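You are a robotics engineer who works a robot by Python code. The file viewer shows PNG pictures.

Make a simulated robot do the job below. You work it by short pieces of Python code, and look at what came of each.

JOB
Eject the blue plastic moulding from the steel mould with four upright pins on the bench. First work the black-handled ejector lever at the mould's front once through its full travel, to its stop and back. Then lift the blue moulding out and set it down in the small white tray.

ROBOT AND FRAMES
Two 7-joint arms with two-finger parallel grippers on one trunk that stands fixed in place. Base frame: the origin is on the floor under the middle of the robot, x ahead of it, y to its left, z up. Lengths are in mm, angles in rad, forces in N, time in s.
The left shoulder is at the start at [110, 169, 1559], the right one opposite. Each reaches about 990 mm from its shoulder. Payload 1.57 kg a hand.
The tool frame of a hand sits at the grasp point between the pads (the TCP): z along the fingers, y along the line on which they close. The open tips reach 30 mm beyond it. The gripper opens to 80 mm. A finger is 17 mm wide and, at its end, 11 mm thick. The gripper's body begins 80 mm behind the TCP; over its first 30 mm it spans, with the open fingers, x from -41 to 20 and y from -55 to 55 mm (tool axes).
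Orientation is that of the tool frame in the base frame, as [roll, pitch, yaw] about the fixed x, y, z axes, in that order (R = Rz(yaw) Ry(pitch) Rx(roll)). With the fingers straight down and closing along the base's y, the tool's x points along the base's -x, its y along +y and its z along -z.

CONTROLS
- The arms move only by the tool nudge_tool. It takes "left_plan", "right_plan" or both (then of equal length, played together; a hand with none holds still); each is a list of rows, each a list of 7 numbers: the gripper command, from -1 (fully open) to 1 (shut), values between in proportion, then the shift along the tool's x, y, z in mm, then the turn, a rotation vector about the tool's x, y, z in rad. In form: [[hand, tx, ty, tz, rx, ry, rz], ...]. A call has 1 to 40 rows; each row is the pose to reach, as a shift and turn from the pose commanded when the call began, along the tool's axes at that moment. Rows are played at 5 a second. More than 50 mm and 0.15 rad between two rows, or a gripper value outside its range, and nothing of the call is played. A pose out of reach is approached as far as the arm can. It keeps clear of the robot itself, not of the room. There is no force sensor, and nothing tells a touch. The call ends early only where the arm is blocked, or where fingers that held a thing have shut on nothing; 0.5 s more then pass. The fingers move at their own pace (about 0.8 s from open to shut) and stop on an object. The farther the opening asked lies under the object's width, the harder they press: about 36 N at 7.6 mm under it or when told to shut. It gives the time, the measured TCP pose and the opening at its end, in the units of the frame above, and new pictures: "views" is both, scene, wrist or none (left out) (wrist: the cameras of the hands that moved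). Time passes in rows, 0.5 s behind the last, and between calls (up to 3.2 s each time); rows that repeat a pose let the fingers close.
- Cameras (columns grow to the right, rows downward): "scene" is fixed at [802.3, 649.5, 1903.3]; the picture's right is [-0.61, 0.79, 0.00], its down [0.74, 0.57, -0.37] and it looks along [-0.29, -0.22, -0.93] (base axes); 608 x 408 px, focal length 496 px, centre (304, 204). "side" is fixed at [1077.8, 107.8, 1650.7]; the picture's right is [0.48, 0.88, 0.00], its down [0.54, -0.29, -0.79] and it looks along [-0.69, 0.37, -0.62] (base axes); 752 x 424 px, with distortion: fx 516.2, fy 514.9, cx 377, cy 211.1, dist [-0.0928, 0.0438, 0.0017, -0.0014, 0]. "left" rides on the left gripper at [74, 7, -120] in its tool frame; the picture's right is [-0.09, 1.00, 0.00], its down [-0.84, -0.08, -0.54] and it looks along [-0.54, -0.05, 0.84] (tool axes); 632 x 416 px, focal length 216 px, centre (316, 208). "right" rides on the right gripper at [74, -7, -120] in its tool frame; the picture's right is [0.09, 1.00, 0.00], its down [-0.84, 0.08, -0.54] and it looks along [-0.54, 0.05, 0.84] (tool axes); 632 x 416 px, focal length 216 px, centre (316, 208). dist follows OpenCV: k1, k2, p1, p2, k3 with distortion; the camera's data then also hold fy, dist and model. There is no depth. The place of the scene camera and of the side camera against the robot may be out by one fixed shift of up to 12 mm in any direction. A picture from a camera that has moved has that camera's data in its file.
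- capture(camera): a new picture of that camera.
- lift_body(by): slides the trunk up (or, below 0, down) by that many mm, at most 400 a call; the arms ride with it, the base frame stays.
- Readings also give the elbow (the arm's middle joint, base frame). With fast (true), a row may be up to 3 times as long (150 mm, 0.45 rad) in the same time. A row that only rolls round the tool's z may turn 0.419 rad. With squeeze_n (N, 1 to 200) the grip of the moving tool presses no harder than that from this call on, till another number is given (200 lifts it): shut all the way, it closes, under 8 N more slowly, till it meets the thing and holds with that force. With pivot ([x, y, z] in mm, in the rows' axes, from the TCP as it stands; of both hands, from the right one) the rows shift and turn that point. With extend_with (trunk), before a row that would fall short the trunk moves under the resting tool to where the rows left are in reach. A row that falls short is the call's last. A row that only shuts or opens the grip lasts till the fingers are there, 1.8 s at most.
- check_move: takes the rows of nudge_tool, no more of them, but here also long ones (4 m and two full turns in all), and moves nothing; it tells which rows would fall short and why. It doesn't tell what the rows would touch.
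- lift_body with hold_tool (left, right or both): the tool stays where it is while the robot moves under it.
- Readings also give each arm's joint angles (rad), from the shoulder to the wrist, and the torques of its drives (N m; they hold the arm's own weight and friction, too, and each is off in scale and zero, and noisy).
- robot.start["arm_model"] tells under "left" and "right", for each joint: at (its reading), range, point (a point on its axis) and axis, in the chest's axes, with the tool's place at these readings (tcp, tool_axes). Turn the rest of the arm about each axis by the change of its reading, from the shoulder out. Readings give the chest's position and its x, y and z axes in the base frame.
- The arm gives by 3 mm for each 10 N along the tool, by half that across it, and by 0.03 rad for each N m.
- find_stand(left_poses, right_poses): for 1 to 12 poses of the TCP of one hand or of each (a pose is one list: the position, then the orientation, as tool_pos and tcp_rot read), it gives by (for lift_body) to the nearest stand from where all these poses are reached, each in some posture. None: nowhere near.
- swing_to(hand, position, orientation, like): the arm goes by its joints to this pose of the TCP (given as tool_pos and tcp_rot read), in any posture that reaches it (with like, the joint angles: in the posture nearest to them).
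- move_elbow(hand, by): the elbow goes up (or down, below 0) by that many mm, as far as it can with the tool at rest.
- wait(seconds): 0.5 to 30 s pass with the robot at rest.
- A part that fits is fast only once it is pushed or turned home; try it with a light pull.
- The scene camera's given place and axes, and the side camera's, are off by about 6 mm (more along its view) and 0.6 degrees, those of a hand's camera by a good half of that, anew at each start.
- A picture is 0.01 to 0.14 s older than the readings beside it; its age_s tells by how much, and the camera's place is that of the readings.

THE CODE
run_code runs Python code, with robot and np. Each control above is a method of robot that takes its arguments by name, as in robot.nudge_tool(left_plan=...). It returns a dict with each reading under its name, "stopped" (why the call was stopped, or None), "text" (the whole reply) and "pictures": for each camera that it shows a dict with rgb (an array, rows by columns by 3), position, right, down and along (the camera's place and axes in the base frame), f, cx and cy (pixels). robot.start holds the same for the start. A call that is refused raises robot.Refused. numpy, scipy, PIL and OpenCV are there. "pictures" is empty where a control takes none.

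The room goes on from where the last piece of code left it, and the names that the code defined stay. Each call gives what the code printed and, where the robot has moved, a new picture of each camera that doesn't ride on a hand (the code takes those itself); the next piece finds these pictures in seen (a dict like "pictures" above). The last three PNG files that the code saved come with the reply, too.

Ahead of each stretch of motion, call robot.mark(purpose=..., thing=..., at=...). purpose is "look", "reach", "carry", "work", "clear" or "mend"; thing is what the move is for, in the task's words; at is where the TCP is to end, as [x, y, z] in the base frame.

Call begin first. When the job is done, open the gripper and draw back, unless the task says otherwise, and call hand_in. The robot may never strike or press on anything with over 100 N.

Request:
begin()

```text
The code runs in /workdir/runs/start0.
t: 0.0
left_tool_pos: [292.2, 713.9, 1165.9]
left_tcp_rot: [-3.141, -0.002, 3.14]
left_gripper_width: 80.2
left_joint angles: [0.536, 0.571, 0.48, 0.014, -0.115, -0.569, -1.508]
left_joint torques: [0.26, 14.09, -1.83, 3.4, 0.07, 0.08, -0.15]
left_elbow: [277.2, 516.2, 1442.8]
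right_tool_pos: [635.7, 69.4, 1209.1]
right_tcp_rot: [-3.141, -0.001, -3.141]
right_gripper_width: 79.9
right_joint angles: [0.248, 0.548, -0.449, 0.086, 0.059, -0.651, 0.672]
right_joint torques: [0.25, 18.76, 0.74, 3.35, -0.11, 0.19, 0.02]
right_elbow: [478.6, -52.3, 1442.6]
trunk travel left (down, up): [-873.0, 17.0]
chest position: [3.3, 3.0, 1473.8]
chest axes: [[1.0, 0.0, -0.0027], [0.0, 1.0, -0.0017], [0.0027, 0.0017, 1.0]]
at 0 s; pictures: scene, side
```

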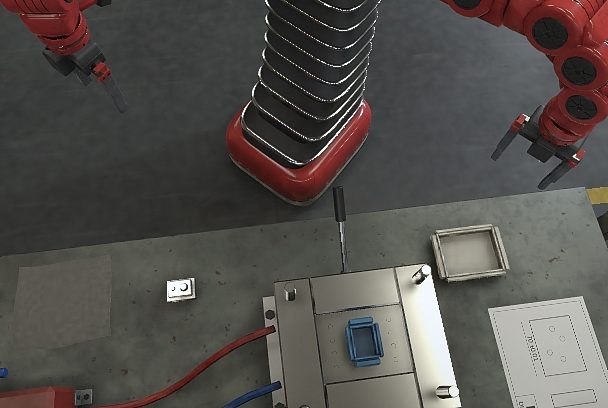

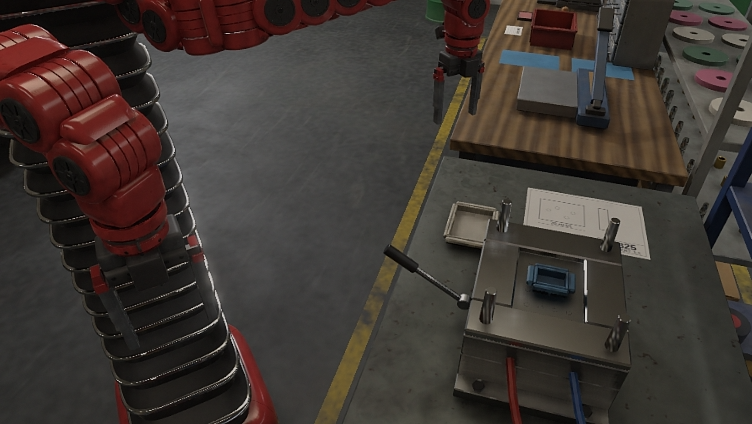

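```python
from PIL import Image
import cv2, json
s=robot.start
print(s.keys())
for k,v in s['pictures'].items():
    print(k,{a:b for a,b in v.items() if a!='rgb'})
print(s['arm_model'])
def crop(p,box,sc,name):
    im=Image.fromarray(p['rgb']).crop(box)
    im=im.resize((im.width*sc,im.height*sc),Image.BICUBIC); im.save(name)
P0=s['pictures']
crop(P0['scene'],(250,170,530,408),4,'a.png')
crop(P0['side'],(370,180,660,424),4,'b.png')
```

```text
dict_keys(['stopped', 'text', 't', 'left_tool_pos', 'left_tcp_rot', 'left_gripper_width', 'left_joint angles', 'left_joint torques', 'left_elbow', 'right_tool_pos', 'right_tcp_rot', 'right_gripper_width', 'right_joint angles', 'right_joint torques', 'right_elbow', 'trunk travel left (down, up)', 'chest position', 'chest axes', 'pictures', 'arm_model'])
scene {'position': array([ 802.3,  649.5, 1903.3]), 'right': array([-0.6131,  0.79  ,  0.    ]), 'down': array([ 0.7352,  0.5706, -0.3658]), 'along': array([-0.289 , -0.2243, -0.9307]), 'f': 496.1, 'cx': 304.0, 'cy': 204.0, 'age_s': 0.05}
right {'position': array([ 560.8,   62.6, 1329.6]), 'right': array([-9.120e-02,  9.958e-01, -1.000e-04]), 'down': array([0.8372, 0.0767, 0.5416]), 'along': array([ 0.5393,  0.0493, -0.8407]), 'f': 215.5, 'cx': 316.0, 'cy': 208.0, 'age_s': 0.035}
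left {'position': array([ 217.7,  721. , 1283.9]), 'right': array([ 0.0921,  0.9957, -0.0021]), 'down': array([ 0.8375, -0.0763,  0.5411]), 'along': array([ 0.5386, -0.0516, -0.841 ]), 'f': 215.5, 'cx': 316.0, 'cy': 208.0, 'age_s': 0.048}
side {'position': array([1077.8,  107.8, 1650.7]), 'right': array([0.4754, 0.8797, 0.    ]), 'down': array([ 0.5429, -0.2934, -0.7869]), 'along': array([-0.6922,  0.3741, -0.6171]), 'f': 516.2, 'cx': 377.0, 'cy': 211.1, 'fy': 514.9, 'dist': array([-0.0928,  0.0438,  0.0017, -0.0014,  0.    ]), 'model': 'radial', 'age_s': 0.064}
{'left': {'at': [0.53582, 0.57055, 0.48049, 0.01414, -0.11484, -0.56898, -1.50779], 'range': [[-2.46091, 2.46091], [-0.41888, 0.64577], [-0.62832, 0.62832], [-0.29671, 0.64577], [-2.86234, 2.86234], [-0.68068, 0.68068], [-3.00197, 3.00197]], 'point': [[105.7, 166.7, 86.1], [177.9, 209.6, -71.0], [256.8, 287.3, -55.4], [272.0, 515.9, -31.6], [275.6, 572.8, -23.6], [284.5, 710.0, -88.5], [284.8, 710.1, -148.5]], 'axis': [[-0.0027, -0.0017, 1.0], [1.5317, -2.5795, -0.0002], [-0.2471, -0.1469, 1.9792], [3.9598, -0.3137, 0.4711], [-0.0618, -0.9885, -0.1383], [2.994, -0.1892, 0.0131], [-0.0045, -0.0021, 1.0]], 'slides': [False, False, False, False, False, False, False], 'tcp': [285.5, 710.5, -303.5], 'tool_axes': [[-1.0, 0.0, -0.0045], [0.0, 1.0, 0.0021], [0.0045, 0.0021, -1.0]]}, 'right': {'at': [0.24714, 0.54734, -0.44855, 0.08482, 0.06004, -0.65048, 0.67178], 'range': [[-2.46091, 2.46091], [-0.41888, 0.64577], [-0.62832, 0.62832], [-0.29671, 0.64577], [-2.86234, 2.86234], [-0.68068, 0.68068], [-3.00197, 3.00197]], 'point': [[105.7, -172.1, 85.6], [184.8, -191.6, -74.8], [296.8, -194.1, -66.7], [475.4, -56.0, -26.9], [517.2, -22.8, -5.2], [627.8, 65.0, -45.3], [628.0, 65.2, -105.3]], 'axis': [[0.0027, 0.0017, -1.0],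 [-0.7338, -2.9089, -0.007], [0.1432, -0.0313, -1.9946], [2.4123, -3.1829, 0.2231], [0.7253, 0.5761, 0.3768], [1.8658, -2.3492, 0.0005], [0.0045, 0.0034, -1.0]], 'slides': [False, False, False, False, False, False, False], 'tcp': [628.7, 65.8, -260.3], 'tool_axes': [[-1.0, 0.0005, -0.0045], [0.0005, 1.0, 0.0034], [0.0045, 0.0034, -1.0]]}}
at 0 s; pictures: a.png, b.png
```

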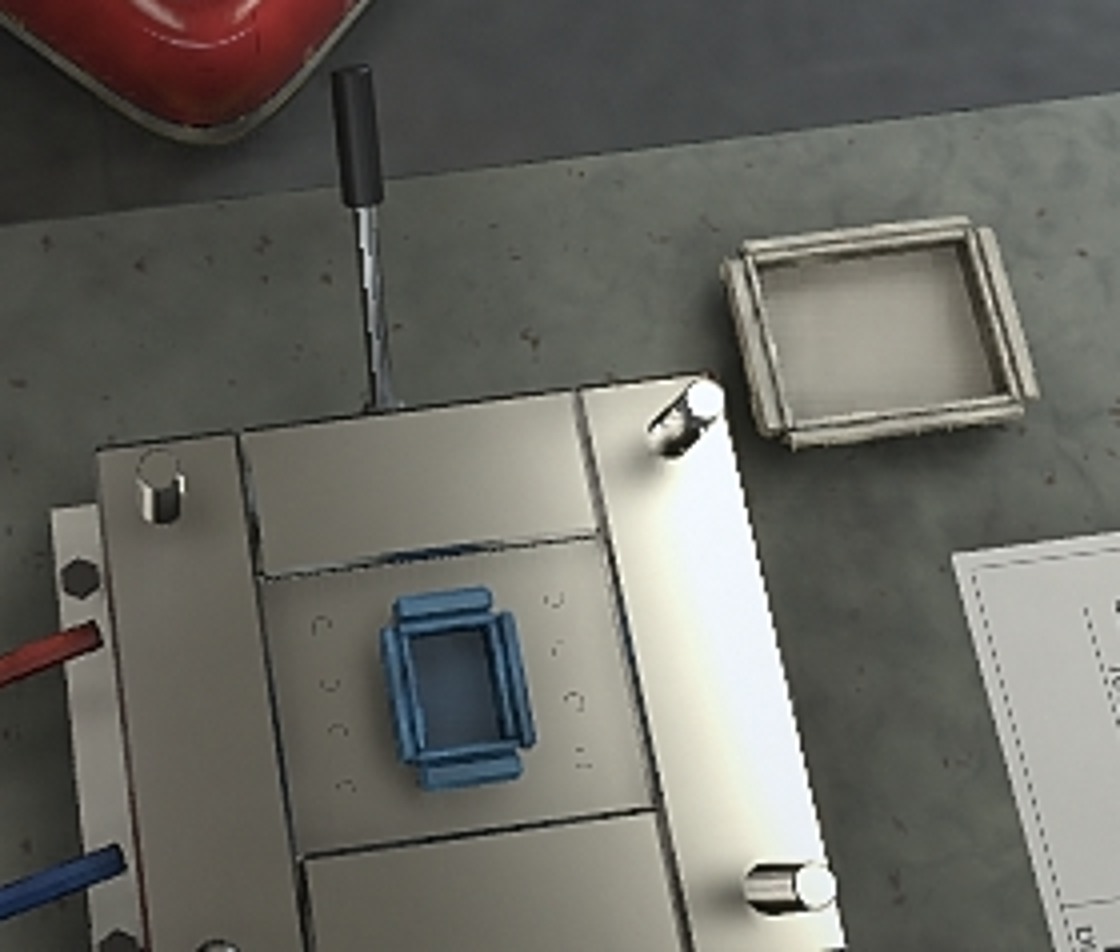

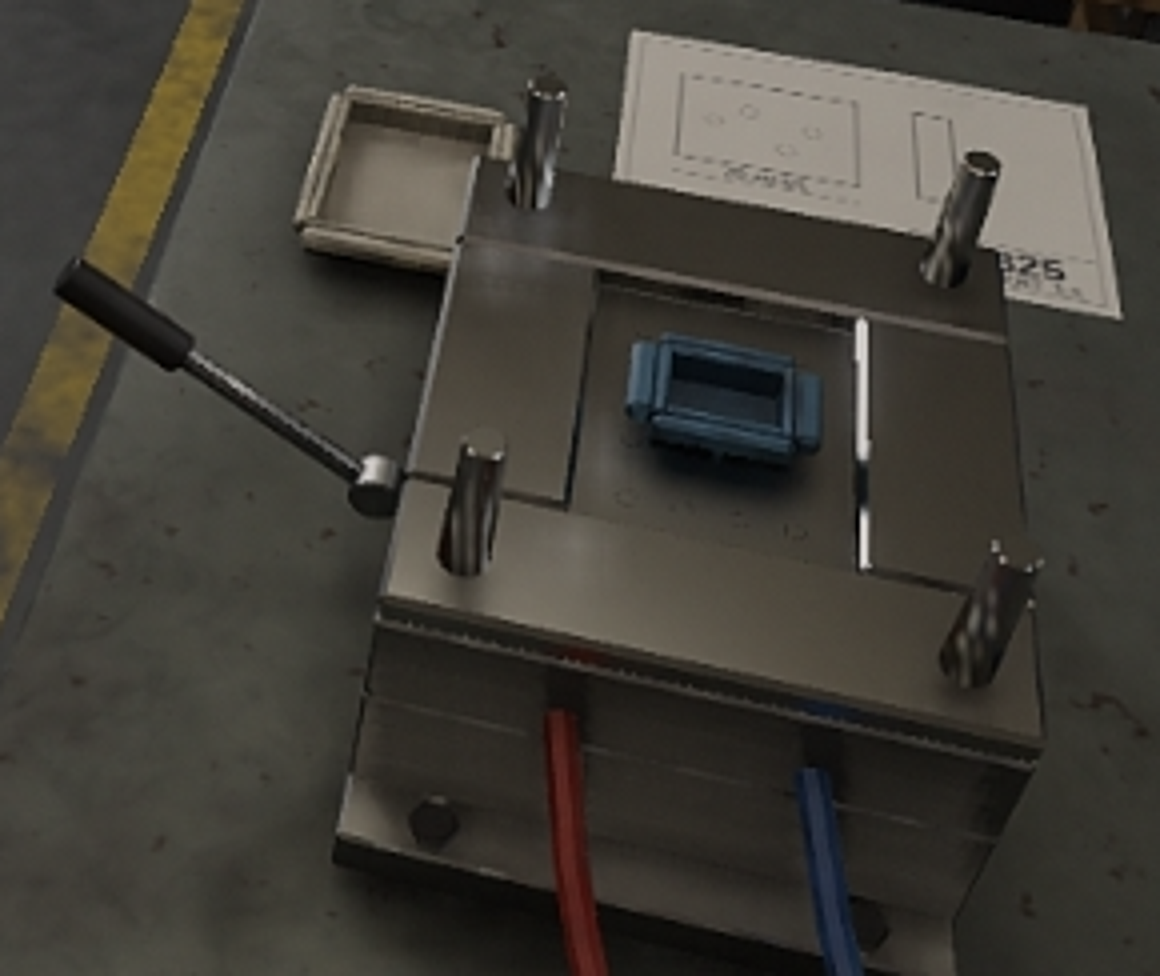

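```python
def ray(p,u,v):
    fx=p['f']; fy=p.get('fy',fx)
    if 'dist' in p:
        K=np.array([[fx,0,p['cx']],[0,fy,p['cy']],[0,0,1]])
        x,y=cv2.undistortPoints(np.array([[[u,v]]],float),K,np.array(p['dist'],float))[0,0]
    else:
        x=(u-p['cx'])/fx;y=(v-p['cy'])/fy
    d=np.array(p['along'])+x*np.array(p['right'])+y*np.array(p['down'])
    return np.array(p['position'],float),d/np.linalg.norm(d)
def proj(p,X):
    d=np.array(X,float)-p['position']
    z=d@p['along'];x=d@p['right']/z;y=d@p['down']/z
    if 'dist' in p:
        k1,k2,p1,p2,k3=p['dist'];r2=x*x+y*y
        f=1+k1*r2+k2*r2*r2+k3*r2**3
        x,y=x*f+2*p1*x*y+p2*(r2+2*x*x), y*f+p1*(r2+2*y*y)+2*p2*x*y
    return np.array([p['cx']+p['f']*x,p['cy']+p.get('fy',p['f'])*y])
def tri(*rs):
    A=np.zeros((3,3));b=np.zeros(3)
    for o,d in rs:
        M=np.eye(3)-np.outer(d,d);A+=M;b+=M@o
    X=np.linalg.solve(A,b)
    return X,[float(np.linalg.norm(np.cross(X-o,d))) for o,d in rs]
def atz(r,z):
    o,d=r;return o+d*(z-o[2])/d[2]
np.set_printoptions(precision=3,suppress=True,linewidth=150)
A=lambda u,v:(250+u/4-.5,170+v/4-.5)
B=lambda u,v:(370+u/4-.5,180+v/4-.5)
F={'handle end':((351,68),(68,277)),'handle base':((363,203),(182,354)),'hub':((383,415),(375,485)),
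'pin FR top':((159,468),(484,447)),'pin FL top':((706,398),(546,85)),'pin BL top':((815,886),(982,165)),
'corner FR':((97,450),(381,598)),'corner FL':((714,375),(477,160)),
'pocket FR':((262,580),(568,503)),'pocket FL':((600,536),(596,270)),'pocket BL':((657,808),(862,318)),'pocket BR':((302,858),(866,571)),
'tray FR':((735,250),(297,232)),'tray FL':((982,220),(341,88)),
'blue c':((456,688),(727,385)),'paper':((953,553),(633,31))}
for k,(a,b) in F.items():
    print(k,*tri(ray(P0['scene'],*A(*a)),ray(P0['side'],*B(*b))))
crop(P0['left'],(0,0,632,416),2,'l.png');crop(P0['right'],(0,0,632,416),2,'r.png')
```

```text
handle end [ 454.178  462.664 1000.087] [2.5289915321897007, 2.5289915321895284]
handle base [495.209 503.095 965.205] [1.273074335951806, 1.2730743359517709]
hub [564.025 571.027 905.864] [3.261051710927262, 3.2610517109270845]
pin FR top [ 678.381  521.226 1064.423] [1.9956126660113573, 1.9956126660113185]
pin FL top [ 511.535  688.633 1069.661] [1.9935867135539507, 1.9935867135539491]
pin BL top [ 651.429  829.738 1066.869] [3.1318382641996245, 3.1318382641996863]
corner FR [678.385 482.317 995.833] [1.15566897594206, 1.1556689759419927]
corner FL [474.42  688.858 997.353] [1.8402362382704573, 1.8402362382705024]
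pocket FR [678.692 578.558 999.885] [0.35674816320988173, 0.35674816321000197]
pocket FL [568.57  687.986 996.699] [0.7239272821498909, 0.723927282150008]
pocket BL [653.63  773.821 998.206] [3.1237871071801107, 3.123787107179954]
pocket BR [763.364 664.421 996.045] [2.4562555461002273, 2.456255546100326]
tray FR [363.957 665.52  874.564] [2.20688499110384, 2.206884991103718]
tray FL [269.436 762.369 880.711] [2.064498571206935, 2.0644985712068995]
blue c [ 666.442  674.818 1012.599] [1.3104920272525358, 1.3104920272525513]
paper [ 475.454  804.389 1030.759] [14.750927016149358, 14.750927016149342]
at 0 s; pictures: l.png, r.png
```

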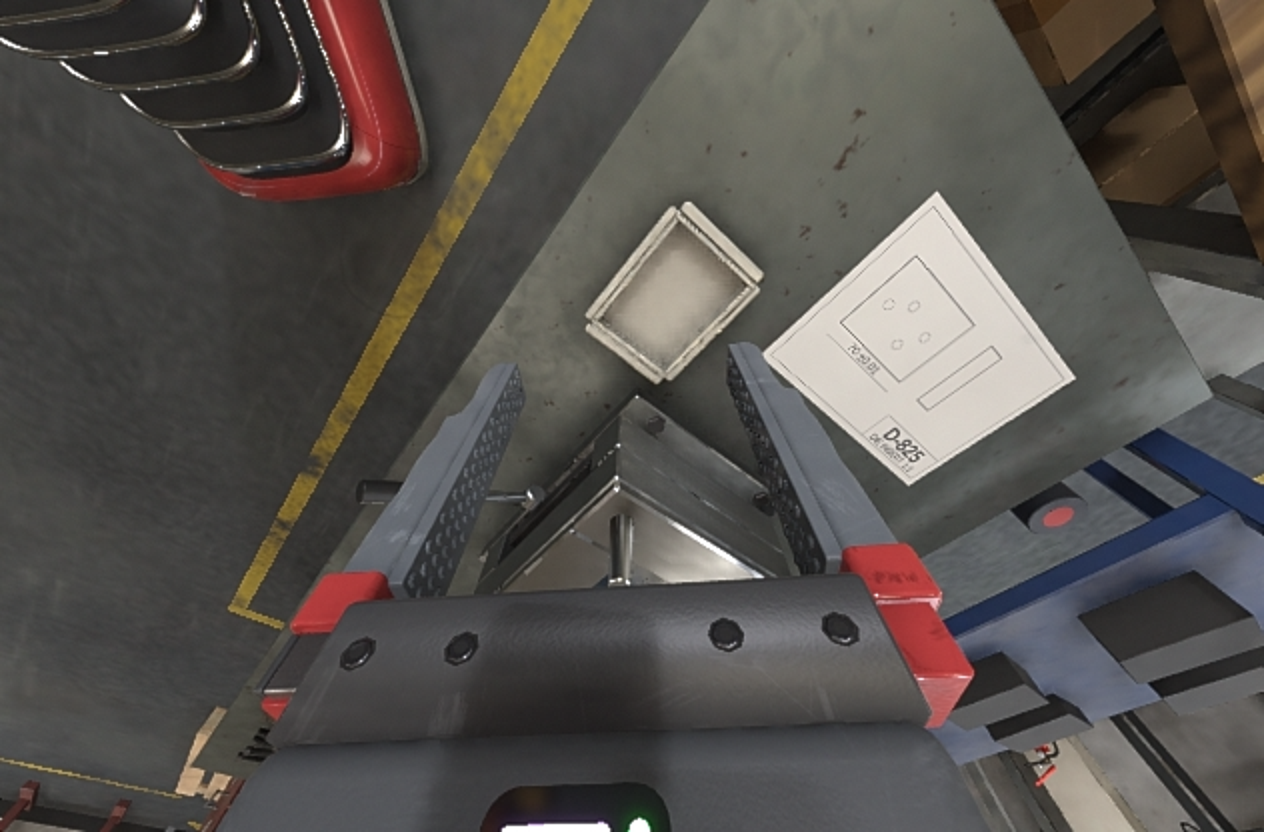

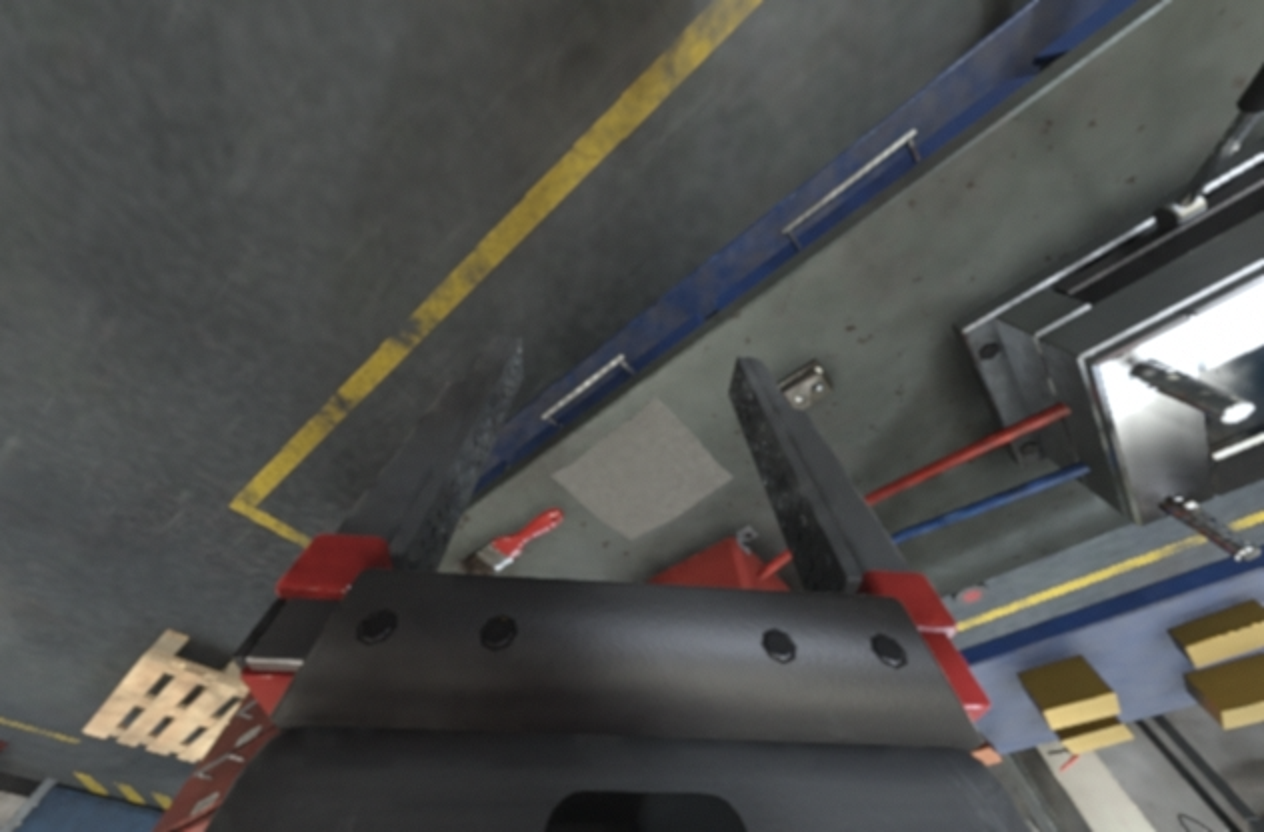

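```python
def avg(cam,n=6):
    ps=[robot.capture(camera=cam)['pictures'][cam] for i in range(n)]
    p=dict(ps[-1]);p['rgb']=np.mean([q['rgb'] for q in ps],0).round().astype(np.uint8);return p
def crop(p,box,sc,name,gamma=1):
    a=p['rgb']
    if gamma!=1: a=(255*(a/255.)**gamma).astype(np.uint8)
    im=Image.fromarray(a).crop(box)
    im=im.resize((im.width*sc,im.height*sc),Image.BICUBIC); im.save(name)
Q0={c:avg(c,4) for c in ['scene','side','left','right']}
crop(Q0['side'],(375,230,505,330),9,'a.png',.6)
crop(Q0['right'],(470,10,632,290),4,'b.png',.7)
crop(Q0['left'],(160,90,400,300),5,'c.png',.7)
print(robot.capture(camera='side')['text'])
```

```text
taken
at 0 s; pictures: a.png, b.png, c.png
```

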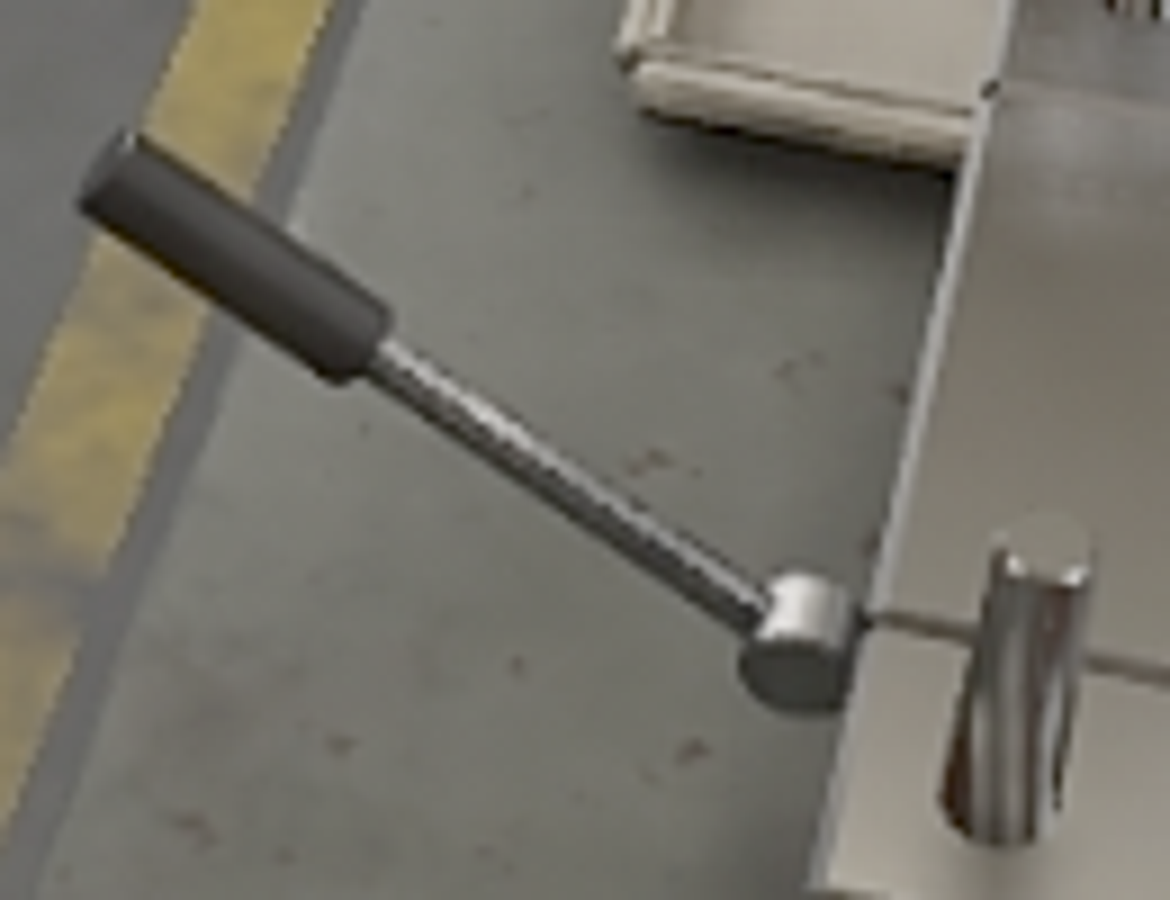

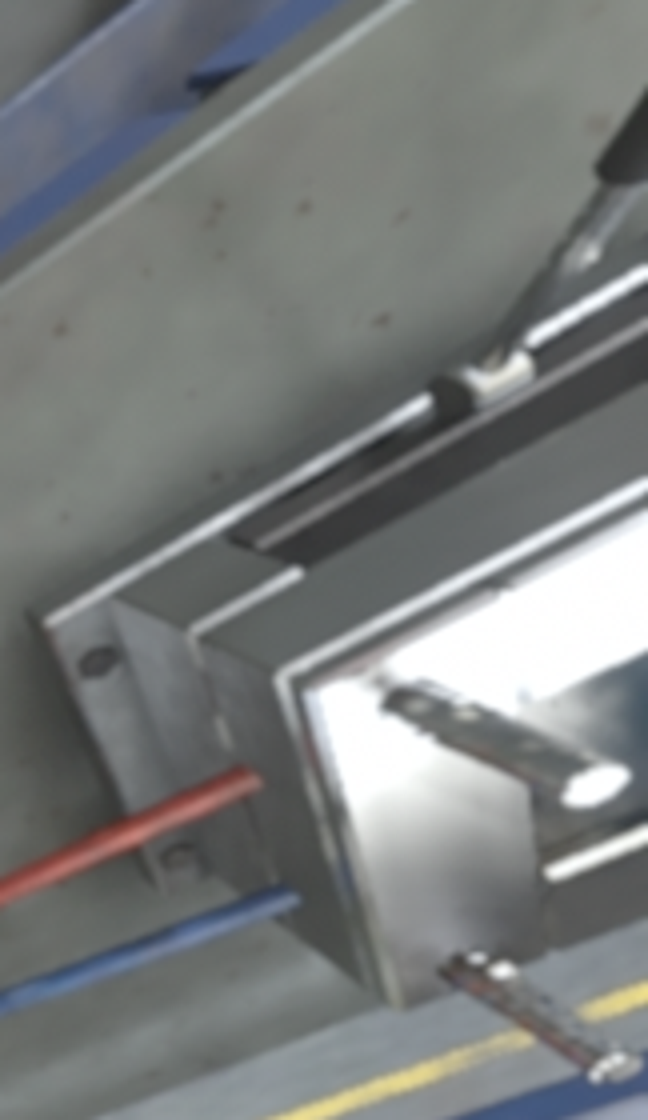

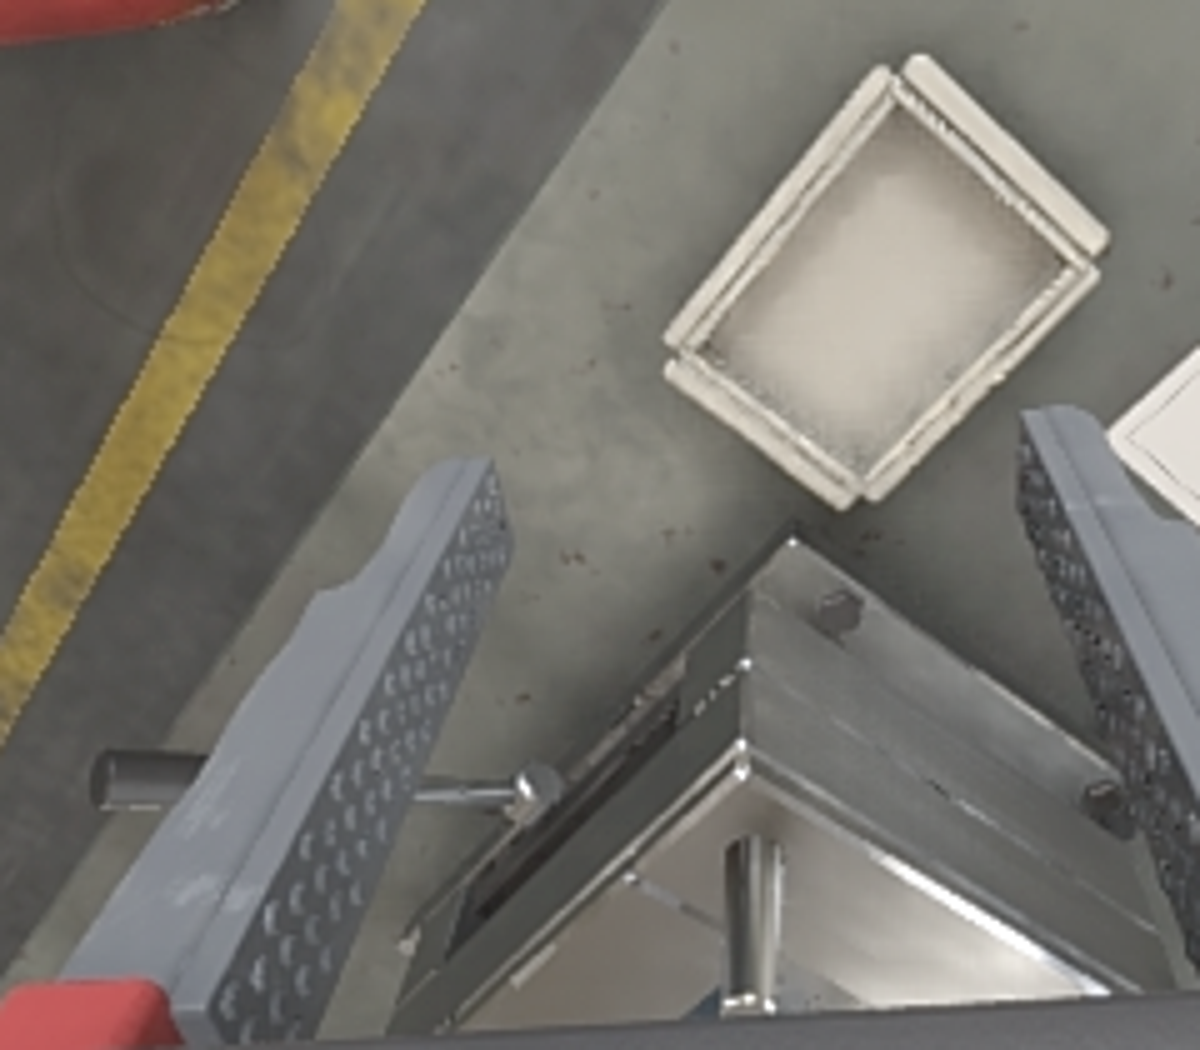

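```python
S9=lambda u,v:ray(Q0['side'],375+u/9-.5,230+v/9-.5)
R4=lambda u,v:ray(Q0['right'],470+u/4-.5,10+v/4-.5)
L5=lambda u,v:ray(Q0['left'],160+u/5-.5,90+v/5-.5)
L2=lambda u,v:ray(Q0['left'],u/2-.5,v/2-.5)
SC=lambda u,v:ray(Q0['scene'],*A(u,v))
SB=lambda u,v:ray(Q0['side'],*B(u,v))
U=np.array([1,1,0])/2**.5;W=np.array([-1,1,0])/2**.5;Z=np.array([0,0,1.])
def pr(n,*rs):
    X,e=tri(*rs);print(n,X,'uwz',np.array([X@U,X@W,X[2]]),np.round(e,1));return X
pr('hub',S9(800,644),R4(482,387),L5(540,793))
pr('hub SL',S9(800,644),L5(540,793))
pr('hub RL',R4(482,387),L5(540,793))
pr('end',S9(108,170),L5(100,780),SC(351,70))
pr('hbase',S9(360,343),SC(363,200),R4(628,170))
pr('FL corner',L5(742,768),SC(714,375),SB(477,160))
pr('FR corner',R4(284,676),SC(97,450),SB(381,598))
pr('pinFL',L5(748,1003),SC(706,398),SB(546,85))
pr('pinFR',R4(596,785),SC(159,468),SB(484,447))
pr('tray FR',L5(683,353),SC(742,258),S9(636,52))
pr('tray FL',L5(897,78),SC(972,226),SB(345,95))
pr('tray BL',L5(1089,262),SC(1022,400))
pr('tray BR',L5(860,490),SC(786,432))
pr('paper FR',L5(1110,433),SC(953,553))
pr('paper FL',L2(937,192),SB(633,31),ray(Q0['scene'],582.5,296))
pr('paper BL',L2(1075,378),SB(1087,107))
pr('spot',L5(717,565),SC(531,338),S9(795,368)) 
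for uv in [(0,226),(560,160),(1120,92)]:
    X=atz(SC(*uv),850);print('edge',X@U,X@W)
for uv in [(665,0),(400,400),(180,710)]:
    X=atz(L5(*uv),850);print('edge',X@U,X@W)
crop(Q0['side'],(505,245,595,320),12,'a.png',.6)
crop(Q0['scene'],(325,300,405,385),12,'b.png',.7)
```

```text
hub [568.719 570.563 899.65 ] uwz [805.594   1.303 899.65 ] [5.3 5.2 0.9]
hub SL [565.467 572.681 902.917] uwz [804.792   5.101 902.917] [1.2 1.2]
hub RL [571.728 568.843 895.437] uwz [806.505  -2.04  895.437] [0.2 0.2]
end [ 454.696  461.644 1002.336] uwz [ 647.951    4.913 1002.336] [3.2 3.  1.1]
hbase [494.991 500.888 959.244] uwz [704.193   4.169 959.244] [5.5 4.  8.1]
FL corner [474.432 686.38  997.932] uwz [820.817 149.87  997.932] [4.2 2.  3.5]
FR corner [679.84  479.251 986.546] uwz [ 819.601 -141.838  986.546] [10.8  3.8  8.3]
pinFL [ 510.615  686.658 1068.451] uwz [ 846.6    124.481 1068.451] [4.4 1.6 4. ]
pinFR [ 681.937  519.234 1065.405] uwz [ 849.356 -115.048 1065.405] [6.  5.2 1.7]
tray FR [364.257 669.323 877.932] uwz [730.851 215.714 877.932] [2.2 0.7 1.6]
tray FL [274.38  758.467 879.218] uwz [730.333 342.301 879.218] [4.5 1.2 4.7]
tray BL [341.643 826.234 878.049] uwz [825.813 342.658 878.049] [2.4 2.4]
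tray BR [431.072 736.553 875.372] uwz [825.636 216.008 875.372] [3.1 3.1]
paper FR [424.61  844.408 853.007] uwz [897.332 296.842 853.007] [0.7 0.7]
paper FL [282.689 991.    853.457] uwz [900.633 500.851 853.457] [5.  5.6 2.5]
paper BL [ 491.06  1201.763  850.677] uwz [1197.006  502.543  850.677] [4.5 4.5]
spot [470.165 638.537 868.283] uwz [783.97  119.057 868.283] [28.7 34.1  6.6]
edge 653.1054633156945 -184.13580844175104
edge 653.4166327061752 134.72649530063887
edge 652.5240891405979 462.36041663337596
edge 650.2319258734713 305.68555809957144
edge 652.2512479033139 111.03398199520984
edge 648.7306651970667 -113.7172562481564
at 0 s; pictures: a.png, b.png
```

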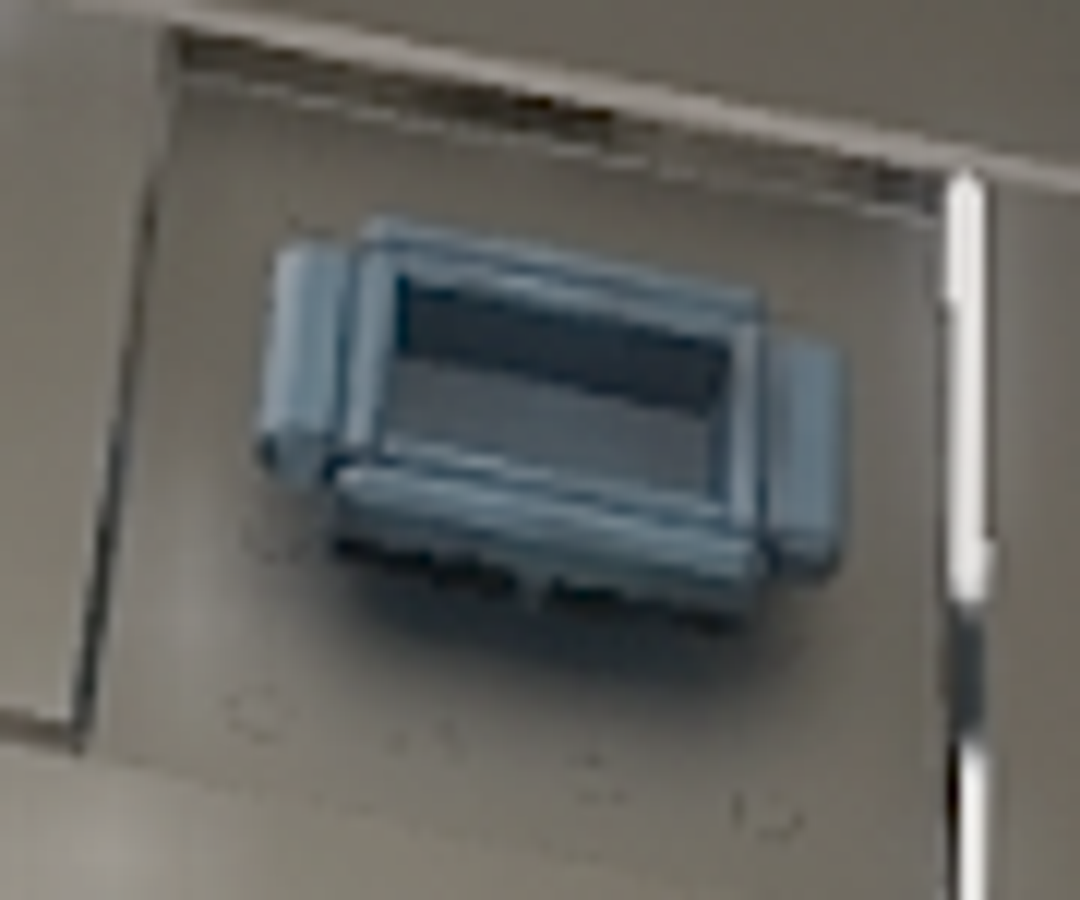

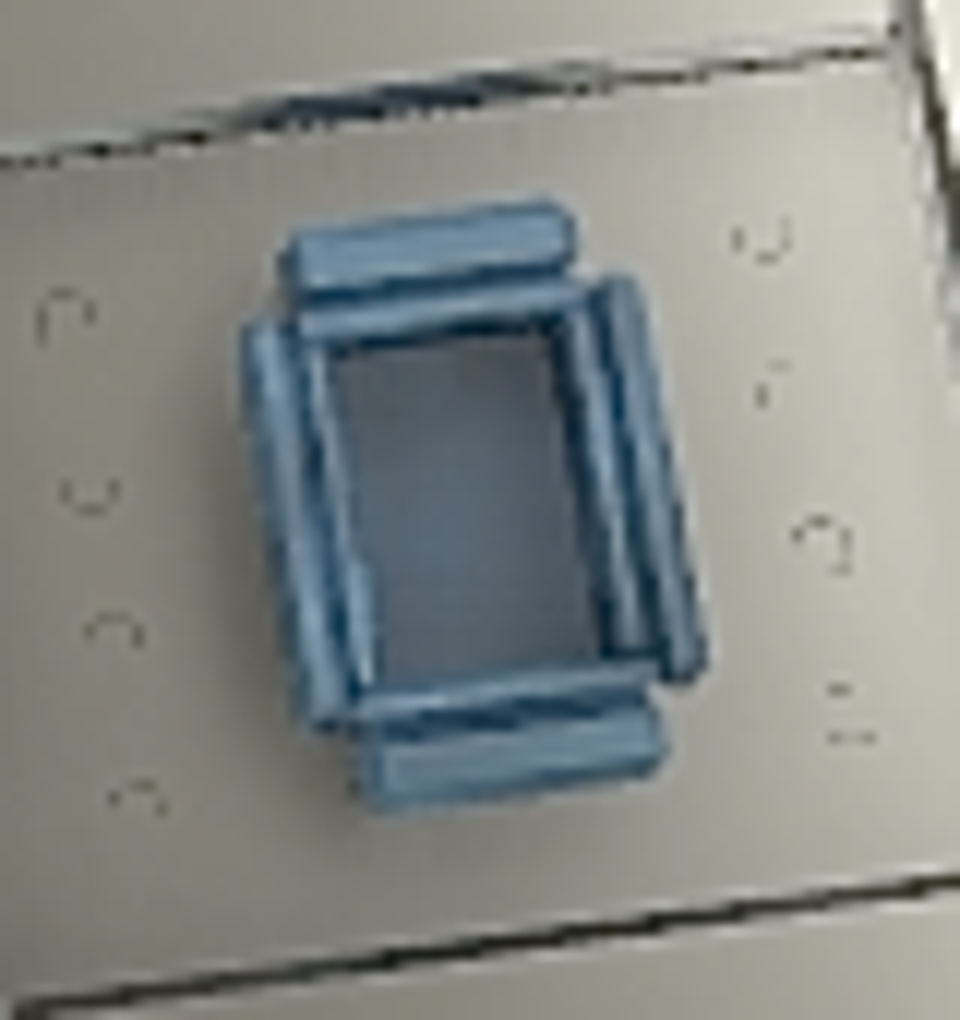

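```python
from scipy.spatial.transform import Rotation as Rot, Slerp
def B3(u,w,z): return u*U+w*W+z*Z
def uwz(X): X=np.array(X,float);return np.array([X@U,X@W,X[2]])
R0=np.column_stack([-U,W,-Z])
def Rt(deg): # fingers lean forward (+u) by deg
    return Rot.from_rotvec(-W*np.radians(deg)).as_matrix()@R0
print(Rt(30)[:,2])
def rpy(R): return Rot.from_matrix(R).as_euler('xyz')
def pose(X,R): return [float(a) for a in list(X)+list(rpy(R))]
hub=np.array([805,5,902.])
def lev(d,r=152,th0=32.5,off=12):
    th=np.radians(th0-d);X=B3(hub[0]-r*np.cos(th),hub[1],hub[2]+r*np.sin(th));R=Rt(d)
    return X-R[:,2]*off,R
ps=[pose(B3(677,5,1090),R0),pose(*lev(0)),pose(*lev(20)),pose(*lev(45)),pose(B3(948,6,1020),R0),pose(B3(948,6,1140),R0),pose(B3(778,279,1130),R0),pose(B3(778,279,890),R0)]
print(robot.find_stand(left_poses=ps))
def row(g,X,R,X0,Rr0):
    return [float(g)]+[float(a) for a in Rr0.T@(X-X0)]+[float(a) for a in Rot.from_matrix(Rr0.T@R).as_rotvec()]
Xc=np.array(s['left_tool_pos']);Rc=Rot.from_euler('xyz',s['left_tcp_rot']).as_matrix()
rows=[row(-1,np.array(p[:3]),Rot.from_euler('xyz',p[3:]).as_matrix(),Xc,Rc) for p in ps]
print(robot.check_move(left_plan=rows))
S12=lambda u,v:ray(Q0['side'],505+u/12-.5,245+v/12-.5)
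C12=lambda u,v:ray(Q0['scene'],325+u/12-.5,300+v/12-.5)
pr('in FR',S12(385,437),C12(328,348));pr('in FL',S12(400,272),C12(560,315));pr('in BL',S12(733,340),C12(622,660));pr('in BR',S12(722,500),C12(378,690))
```

```text
[ 0.354  0.354 -0.866]
{'stopped': None, 'text': 'by: None', 'by': None, 'pictures': {}}
{'stopped': None, 'text': 'left hand would fall short: row 1, 2, 3, 4, 5, 6, 7, 8 (row 1: joint 2, 3 at its end (1 is at the shoulder); short by 218.0 mm and 0.559 rad; no clear posture reaches the last pose from here; it does with the tool turned by [0.524, 0.0, 0.0] rad about the base axes; with extend_with the robot looks for a place from which the rows are in reach)', 'left hand would fall short': 'row 1, 2, 3, 4, 5, 6, 7, 8 (row 1: joint 2, 3 at its end (1 is at the shoulder); short by 218.0 mm and 0.559 rad; no clear posture reaches the last pose from here; it does with the tool turned by [0.524, 0.0, 0.0] rad about the base axes; with extend_with the robot looks for a place from which the rows are in reach)', 'pictures': {}}
in FR [ 660.809  646.067 1009.27 ] uwz [ 924.1    -10.424 1009.27 ] [1.8 1.8]
in FL [ 636.46   670.348 1010.451] uwz [ 924.053   23.962 1010.451] [2. 2.]
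in BL [ 670.684  705.357 1009.166] uwz [ 973.008   24.518 1009.166] [2. 2.]
in BR [ 695.207  679.646 1010.316] uwz [ 972.168  -11.004 1010.316] [1.3 1.3]
at 0 s; pictures: scene, side
```

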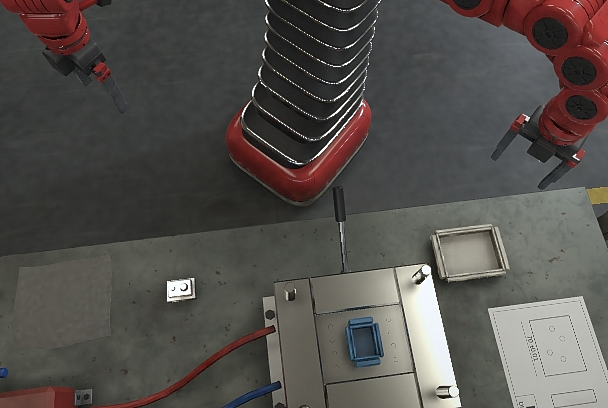

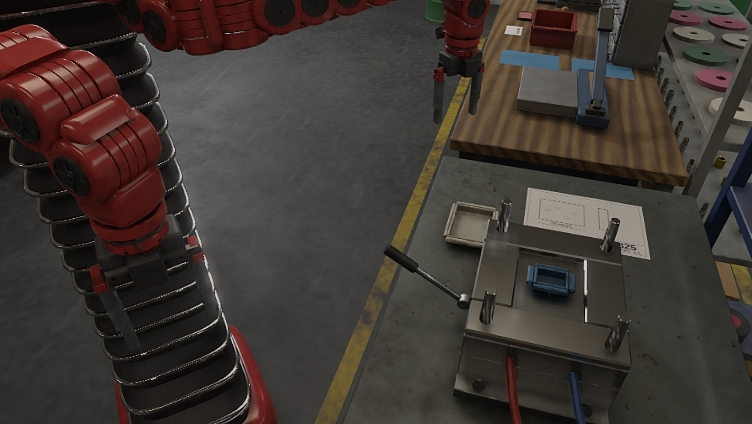

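```python
from scipy.optimize import least_squares
AM=s['arm_model'];CH=np.array(s['chest position']);CA=np.array(s['chest axes']).T
def fk(q,h='left',dz=0,pts=False):
    m=AM[h];R=np.eye(3);t=np.zeros(3);P=[]
    for i in range(7):
        p=np.array(m['point'][i]);P.append(R@p+t)
        Ri=Rot.from_rotvec(np.array(m['axis'][i])*(q[i]-m['at'][i])).as_matrix()
        t=t+R@(p-Ri@p);R=R@Ri
    X=CA@(R@np.array(m['tcp'])+t)+CH+dz*Z;RR=CA@R@np.array(m['tool_axes']).T
    if pts: return X,RR,[CA@p+CH+dz*Z for p in P]
    return X,RR
def ik(X,R,h='left',dz=0,q0=None):
    m=AM[h];rg=np.array(m['range']);q0=np.array(m['at'] if q0 is None else q0)
    mid=rg.mean(1);hw=(rg[:,1]-rg[:,0])/2
    def f(q):
        x,r=fk(q,h,dz);return np.r_[x-X,300*Rot.from_matrix(r@R.T).as_rotvec(),0.7*((q-mid)/hw)**3]
    o=least_squares(f,np.clip(q0,rg[:,0]+1e-3,rg[:,1]-1e-3),bounds=(rg[:,0],rg[:,1]),max_nfev=60)
    return o.x,np.linalg.norm(o.fun[:6]),np.abs((o.x-mid)/hw).max()
print(fk(AM['left']['at']))
for p in ps:
    print(uwz(p[:3]),robot.find_stand(left_poses=[p])['by'],robot.find_stand(right_poses=[p])['by'])
    X=np.array(p[:3]);R=Rot.from_euler('xyz',p[3:]).as_matrix()
    print('   ',[(dz,)+tuple(float(round(a,2)) for a in ik(X,R,dz=dz)[1:]) for dz in (0,-75,-150,-225,-300,-375,-450)])
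```

```text
(array([ 287.981,  712.984, 1168.321]), array([[-1.   ,  0.   ,  0.002],
       [-0.   ,  1.   ,  0.   ],
       [-0.002,  0.   , -1.   ]]))
[ 677.    5. 1090.] None None
    [(0, 0.01, 0.96), (-75, 29.17, 1.0), (-150, 38.85, 1.0), (-225, 62.94, 1.0), (-300, 116.14, 1.0), (-375, 168.68, 1.0), (-450, 217.13, 1.0)]
[676.805   5.    995.67 ] 0.0 None
    [(0, 0.0, 0.74), (-75, 0.0, 0.92), (-150, 21.82, 1.0), (-225, 39.52, 1.0), (-300, 51.16, 1.0), (-375, 102.28, 1.0), (-450, 155.52, 1.0)]
[652.499   5.    946.175] 0.0 None
    [(0, 22.26, 1.0), (-75, 7.24, 1.0), (-150, 24.74, 1.0), (-225, 71.2, 1.0), (-300, 118.84, 1.0), (-375, 105.26, 1.0), (-450, 113.76, 1.0)]
[648.118   5.    877.586] 0.0 -500.0
    [(0, 0.08, 0.93), (-75, 0.01, 0.83), (-150, 6.52, 1.0), (-225, 62.61, 1.0), (-300, 103.25, 1.0), (-375, 155.6, 1.0), (-450, 160.12, 1.0)]
[ 948.    6. 1020.] None None
    [(0, 120.81, 0.74), (-75, 107.61, 0.8), (-150, 101.84, 0.86), (-225, 103.44, 0.92), (-300, 112.24, 0.97), (-375, 127.99, 1.0), (-450, 153.53, 1.0)]
[ 948.    6. 1140.] None None
    [(0, 103.26, 0.84), (-75, 101.92, 0.9), (-150, 107.88, 0.95), (-225, 120.86, 0.99), (-300, 141.23, 1.0), (-375, 176.54, 1.0), (-450, 222.08, 1.0)]
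[ 778.  279. 1130.] None None
    [(0, 2.36, 0.92), (-75, 0.19, 0.99), (-150, 7.89, 1.0), (-225, 29.51, 1.0), (-300, 86.83, 1.0), (-375, 146.7, 1.0), (-450, 204.73, 1.0)]
[778. 279. 890.] None None
    [(0, 64.97, 0.67), (-75, 36.51, 0.75), (-150, 16.04, 0.83), (-225, 3.81, 0.91), (-300, 0.06, 0.96), (-375, 5.42, 1.0), (-450, 21.92, 1.0)]
at 0 s; pictures: scene, side
```

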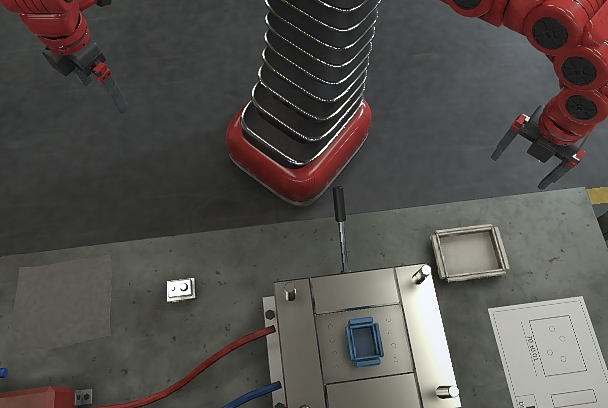

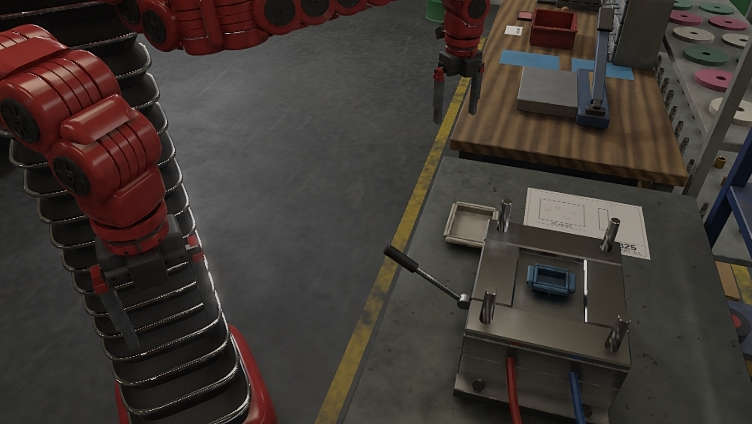

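```python
import time
def rv(v):
    a=np.sqrt(v@v)
    if a<1e-12: return np.eye(3)
    k=v/a;K=np.array([[0,-k[2],k[1]],[k[2],0,-k[0]],[-k[1],k[0],0]]);return np.eye(3)+np.sin(a)*K+(1-np.cos(a))*K@K
MM={h:{k:np.array(v,float) for k,v in AM[h].items()} for h in AM}
def fkj(q,h='left',dz=0):
    m=MM[h];R=np.eye(3);t=np.zeros(3);P=[];Ax=[]
    for i in range(7):
        p=m['point'][i];P.append(R@p+t);Ax.append(R@m['axis'][i])
        Ri=rv(m['axis'][i]*(q[i]-m['at'][i]));t=t+R@(p-Ri@p);R=R@Ri
    X=CA@(R@m['tcp']+t)+CH+dz*Z;RR=CA@R@m['tool_axes'].T
    P=np.array(P)@CA.T+CH+dz*Z;Ax=np.array(Ax)@CA.T
    J=np.vstack([np.cross(Ax,X-P).T,Ax.T])
    return X,RR,J,P
def ik(X,R,h='left',dz=0,q0=None):
    m=MM[h];rg=m['range'];q0=np.array(m['at'] if q0 is None else q0)
    mid=rg.mean(1);hw=(rg[:,1]-rg[:,0])/2
    def f(q):
        x,r,J,_=fkj(q,h,dz);return np.r_[x-X,300*Rot.from_matrix(r@R.T).as_rotvec(),2*((q-mid)/hw)**3]
    def jf(q):
        J=fkj(q,h,dz)[2];return np.vstack([J[:3],300*J[3:],np.diag(6*((q-mid)/hw)**2/hw)])
    o=least_squares(f,np.clip(q0,rg[:,0]+1e-3,rg[:,1]-1e-3),jac=jf,bounds=(rg[:,0],rg[:,1]),max_nfev=150)
    return o.x,np.linalg.norm(o.fun[:6]),np.abs((o.x-mid)/hw).max()
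t0=time.time()
def scan(n,X,R,dzs=(0,-75,-150,-225,-300)):
    print(n,uwz(X).round(),robot.find_stand(left_poses=[pose(X,R)])['by'],[(dz,)+tuple(float(round(a,2)) for a in ik(X,R,dz=dz)[1:]) for dz in dzs])
for t in (25,35,45,55):
    scan(f'part {t}',B3(945,6,1015),Rt(t));scan(f'above {t}',B3(930,6,1110),Rt(t));scan(f'tray {t}',B3(775,279,890),Rt(t))
print(time.time()-t0)
```

```text
part 25 [ 945.    6. 1015.] None [(0, 55.8, 0.56), (-75, 37.31, 0.63), (-150, 27.65, 0.71), (-225, 26.63, 0.79), (-300, 33.79, 0.87)]
above 25 [ 930.    6. 1110.] None [(0, 21.05, 0.66), (-75, 13.86, 0.73), (-150, 15.33, 0.82), (-225, 24.97, 0.9), (-300, 42.16, 0.98)]
tray 25 [775. 279. 890.] -200.0 [(0, 13.37, 0.48), (-75, 0.0, 0.55), (-150, 0.01, 0.72), (-225, 0.02, 0.88), (-300, 0.1, 1.0)]
part 35 [ 945.    6. 1015.] -300.0 [(0, 35.63, 0.52), (-75, 13.89, 0.6), (-150, 1.71, 0.69), (-225, 0.01, 0.76), (-300, 4.92, 0.86)]
above 35 [ 930.    6. 1110.] -200.0 [(0, 0.0, 0.61), (-75, 0.01, 0.68), (-150, 0.01, 0.77), (-225, 0.01, 0.86), (-300, 12.29, 0.97)]
tray 35 [775. 279. 890.] -200.0 [(0, 3.58, 0.47), (-75, 0.02, 0.61), (-150, 0.03, 0.73), (-225, 0.04, 0.88), (-300, 8.33, 1.0)]
part 45 [ 945.    6. 1015.] -300.0 [(0, 20.55, 0.49), (-75, 0.0, 0.52), (-150, 0.01, 0.63), (-225, 0.01, 0.71), (-300, 0.01, 0.77)]
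above 45 [ 930.    6. 1110.] -100.0 [(0, 0.0, 0.6), (-75, 0.01, 0.71), (-150, 0.01, 0.78), (-225, 0.01, 0.82), (-300, 0.02, 0.87)]
tray 45 [775. 279. 890.] -200.0 [(0, 3.72, 0.49), (-75, 0.04, 0.81), (-150, 0.07, 0.93), (-225, 0.11, 0.99), (-300, 0.21, 1.0)]
part 55 [ 945.    6. 1015.] -200.0 [(0, 12.51, 0.45), (-75, 0.0, 0.47), (-150, 0.02, 0.74), (-225, 0.01, 0.71), (-300, 0.01, 0.77)]
above 55 [ 930.    6. 1110.] -100.0 [(0, 0.02, 0.65), (-75, 0.02, 0.84), (-150, 0.04, 0.97), (-225, 0.01, 0.82), (-300, 0.02, 0.84)]
tray 55 [775. 279. 890.] -200.0 [(0, 7.95, 0.84), (-75, 0.0, 0.42), (-150, 0.07, 0.98), (-225, 5.03, 1.0), (-300, 14.13, 1.0)]
2.745520830154419
at 0 s; pictures: scene, side
```

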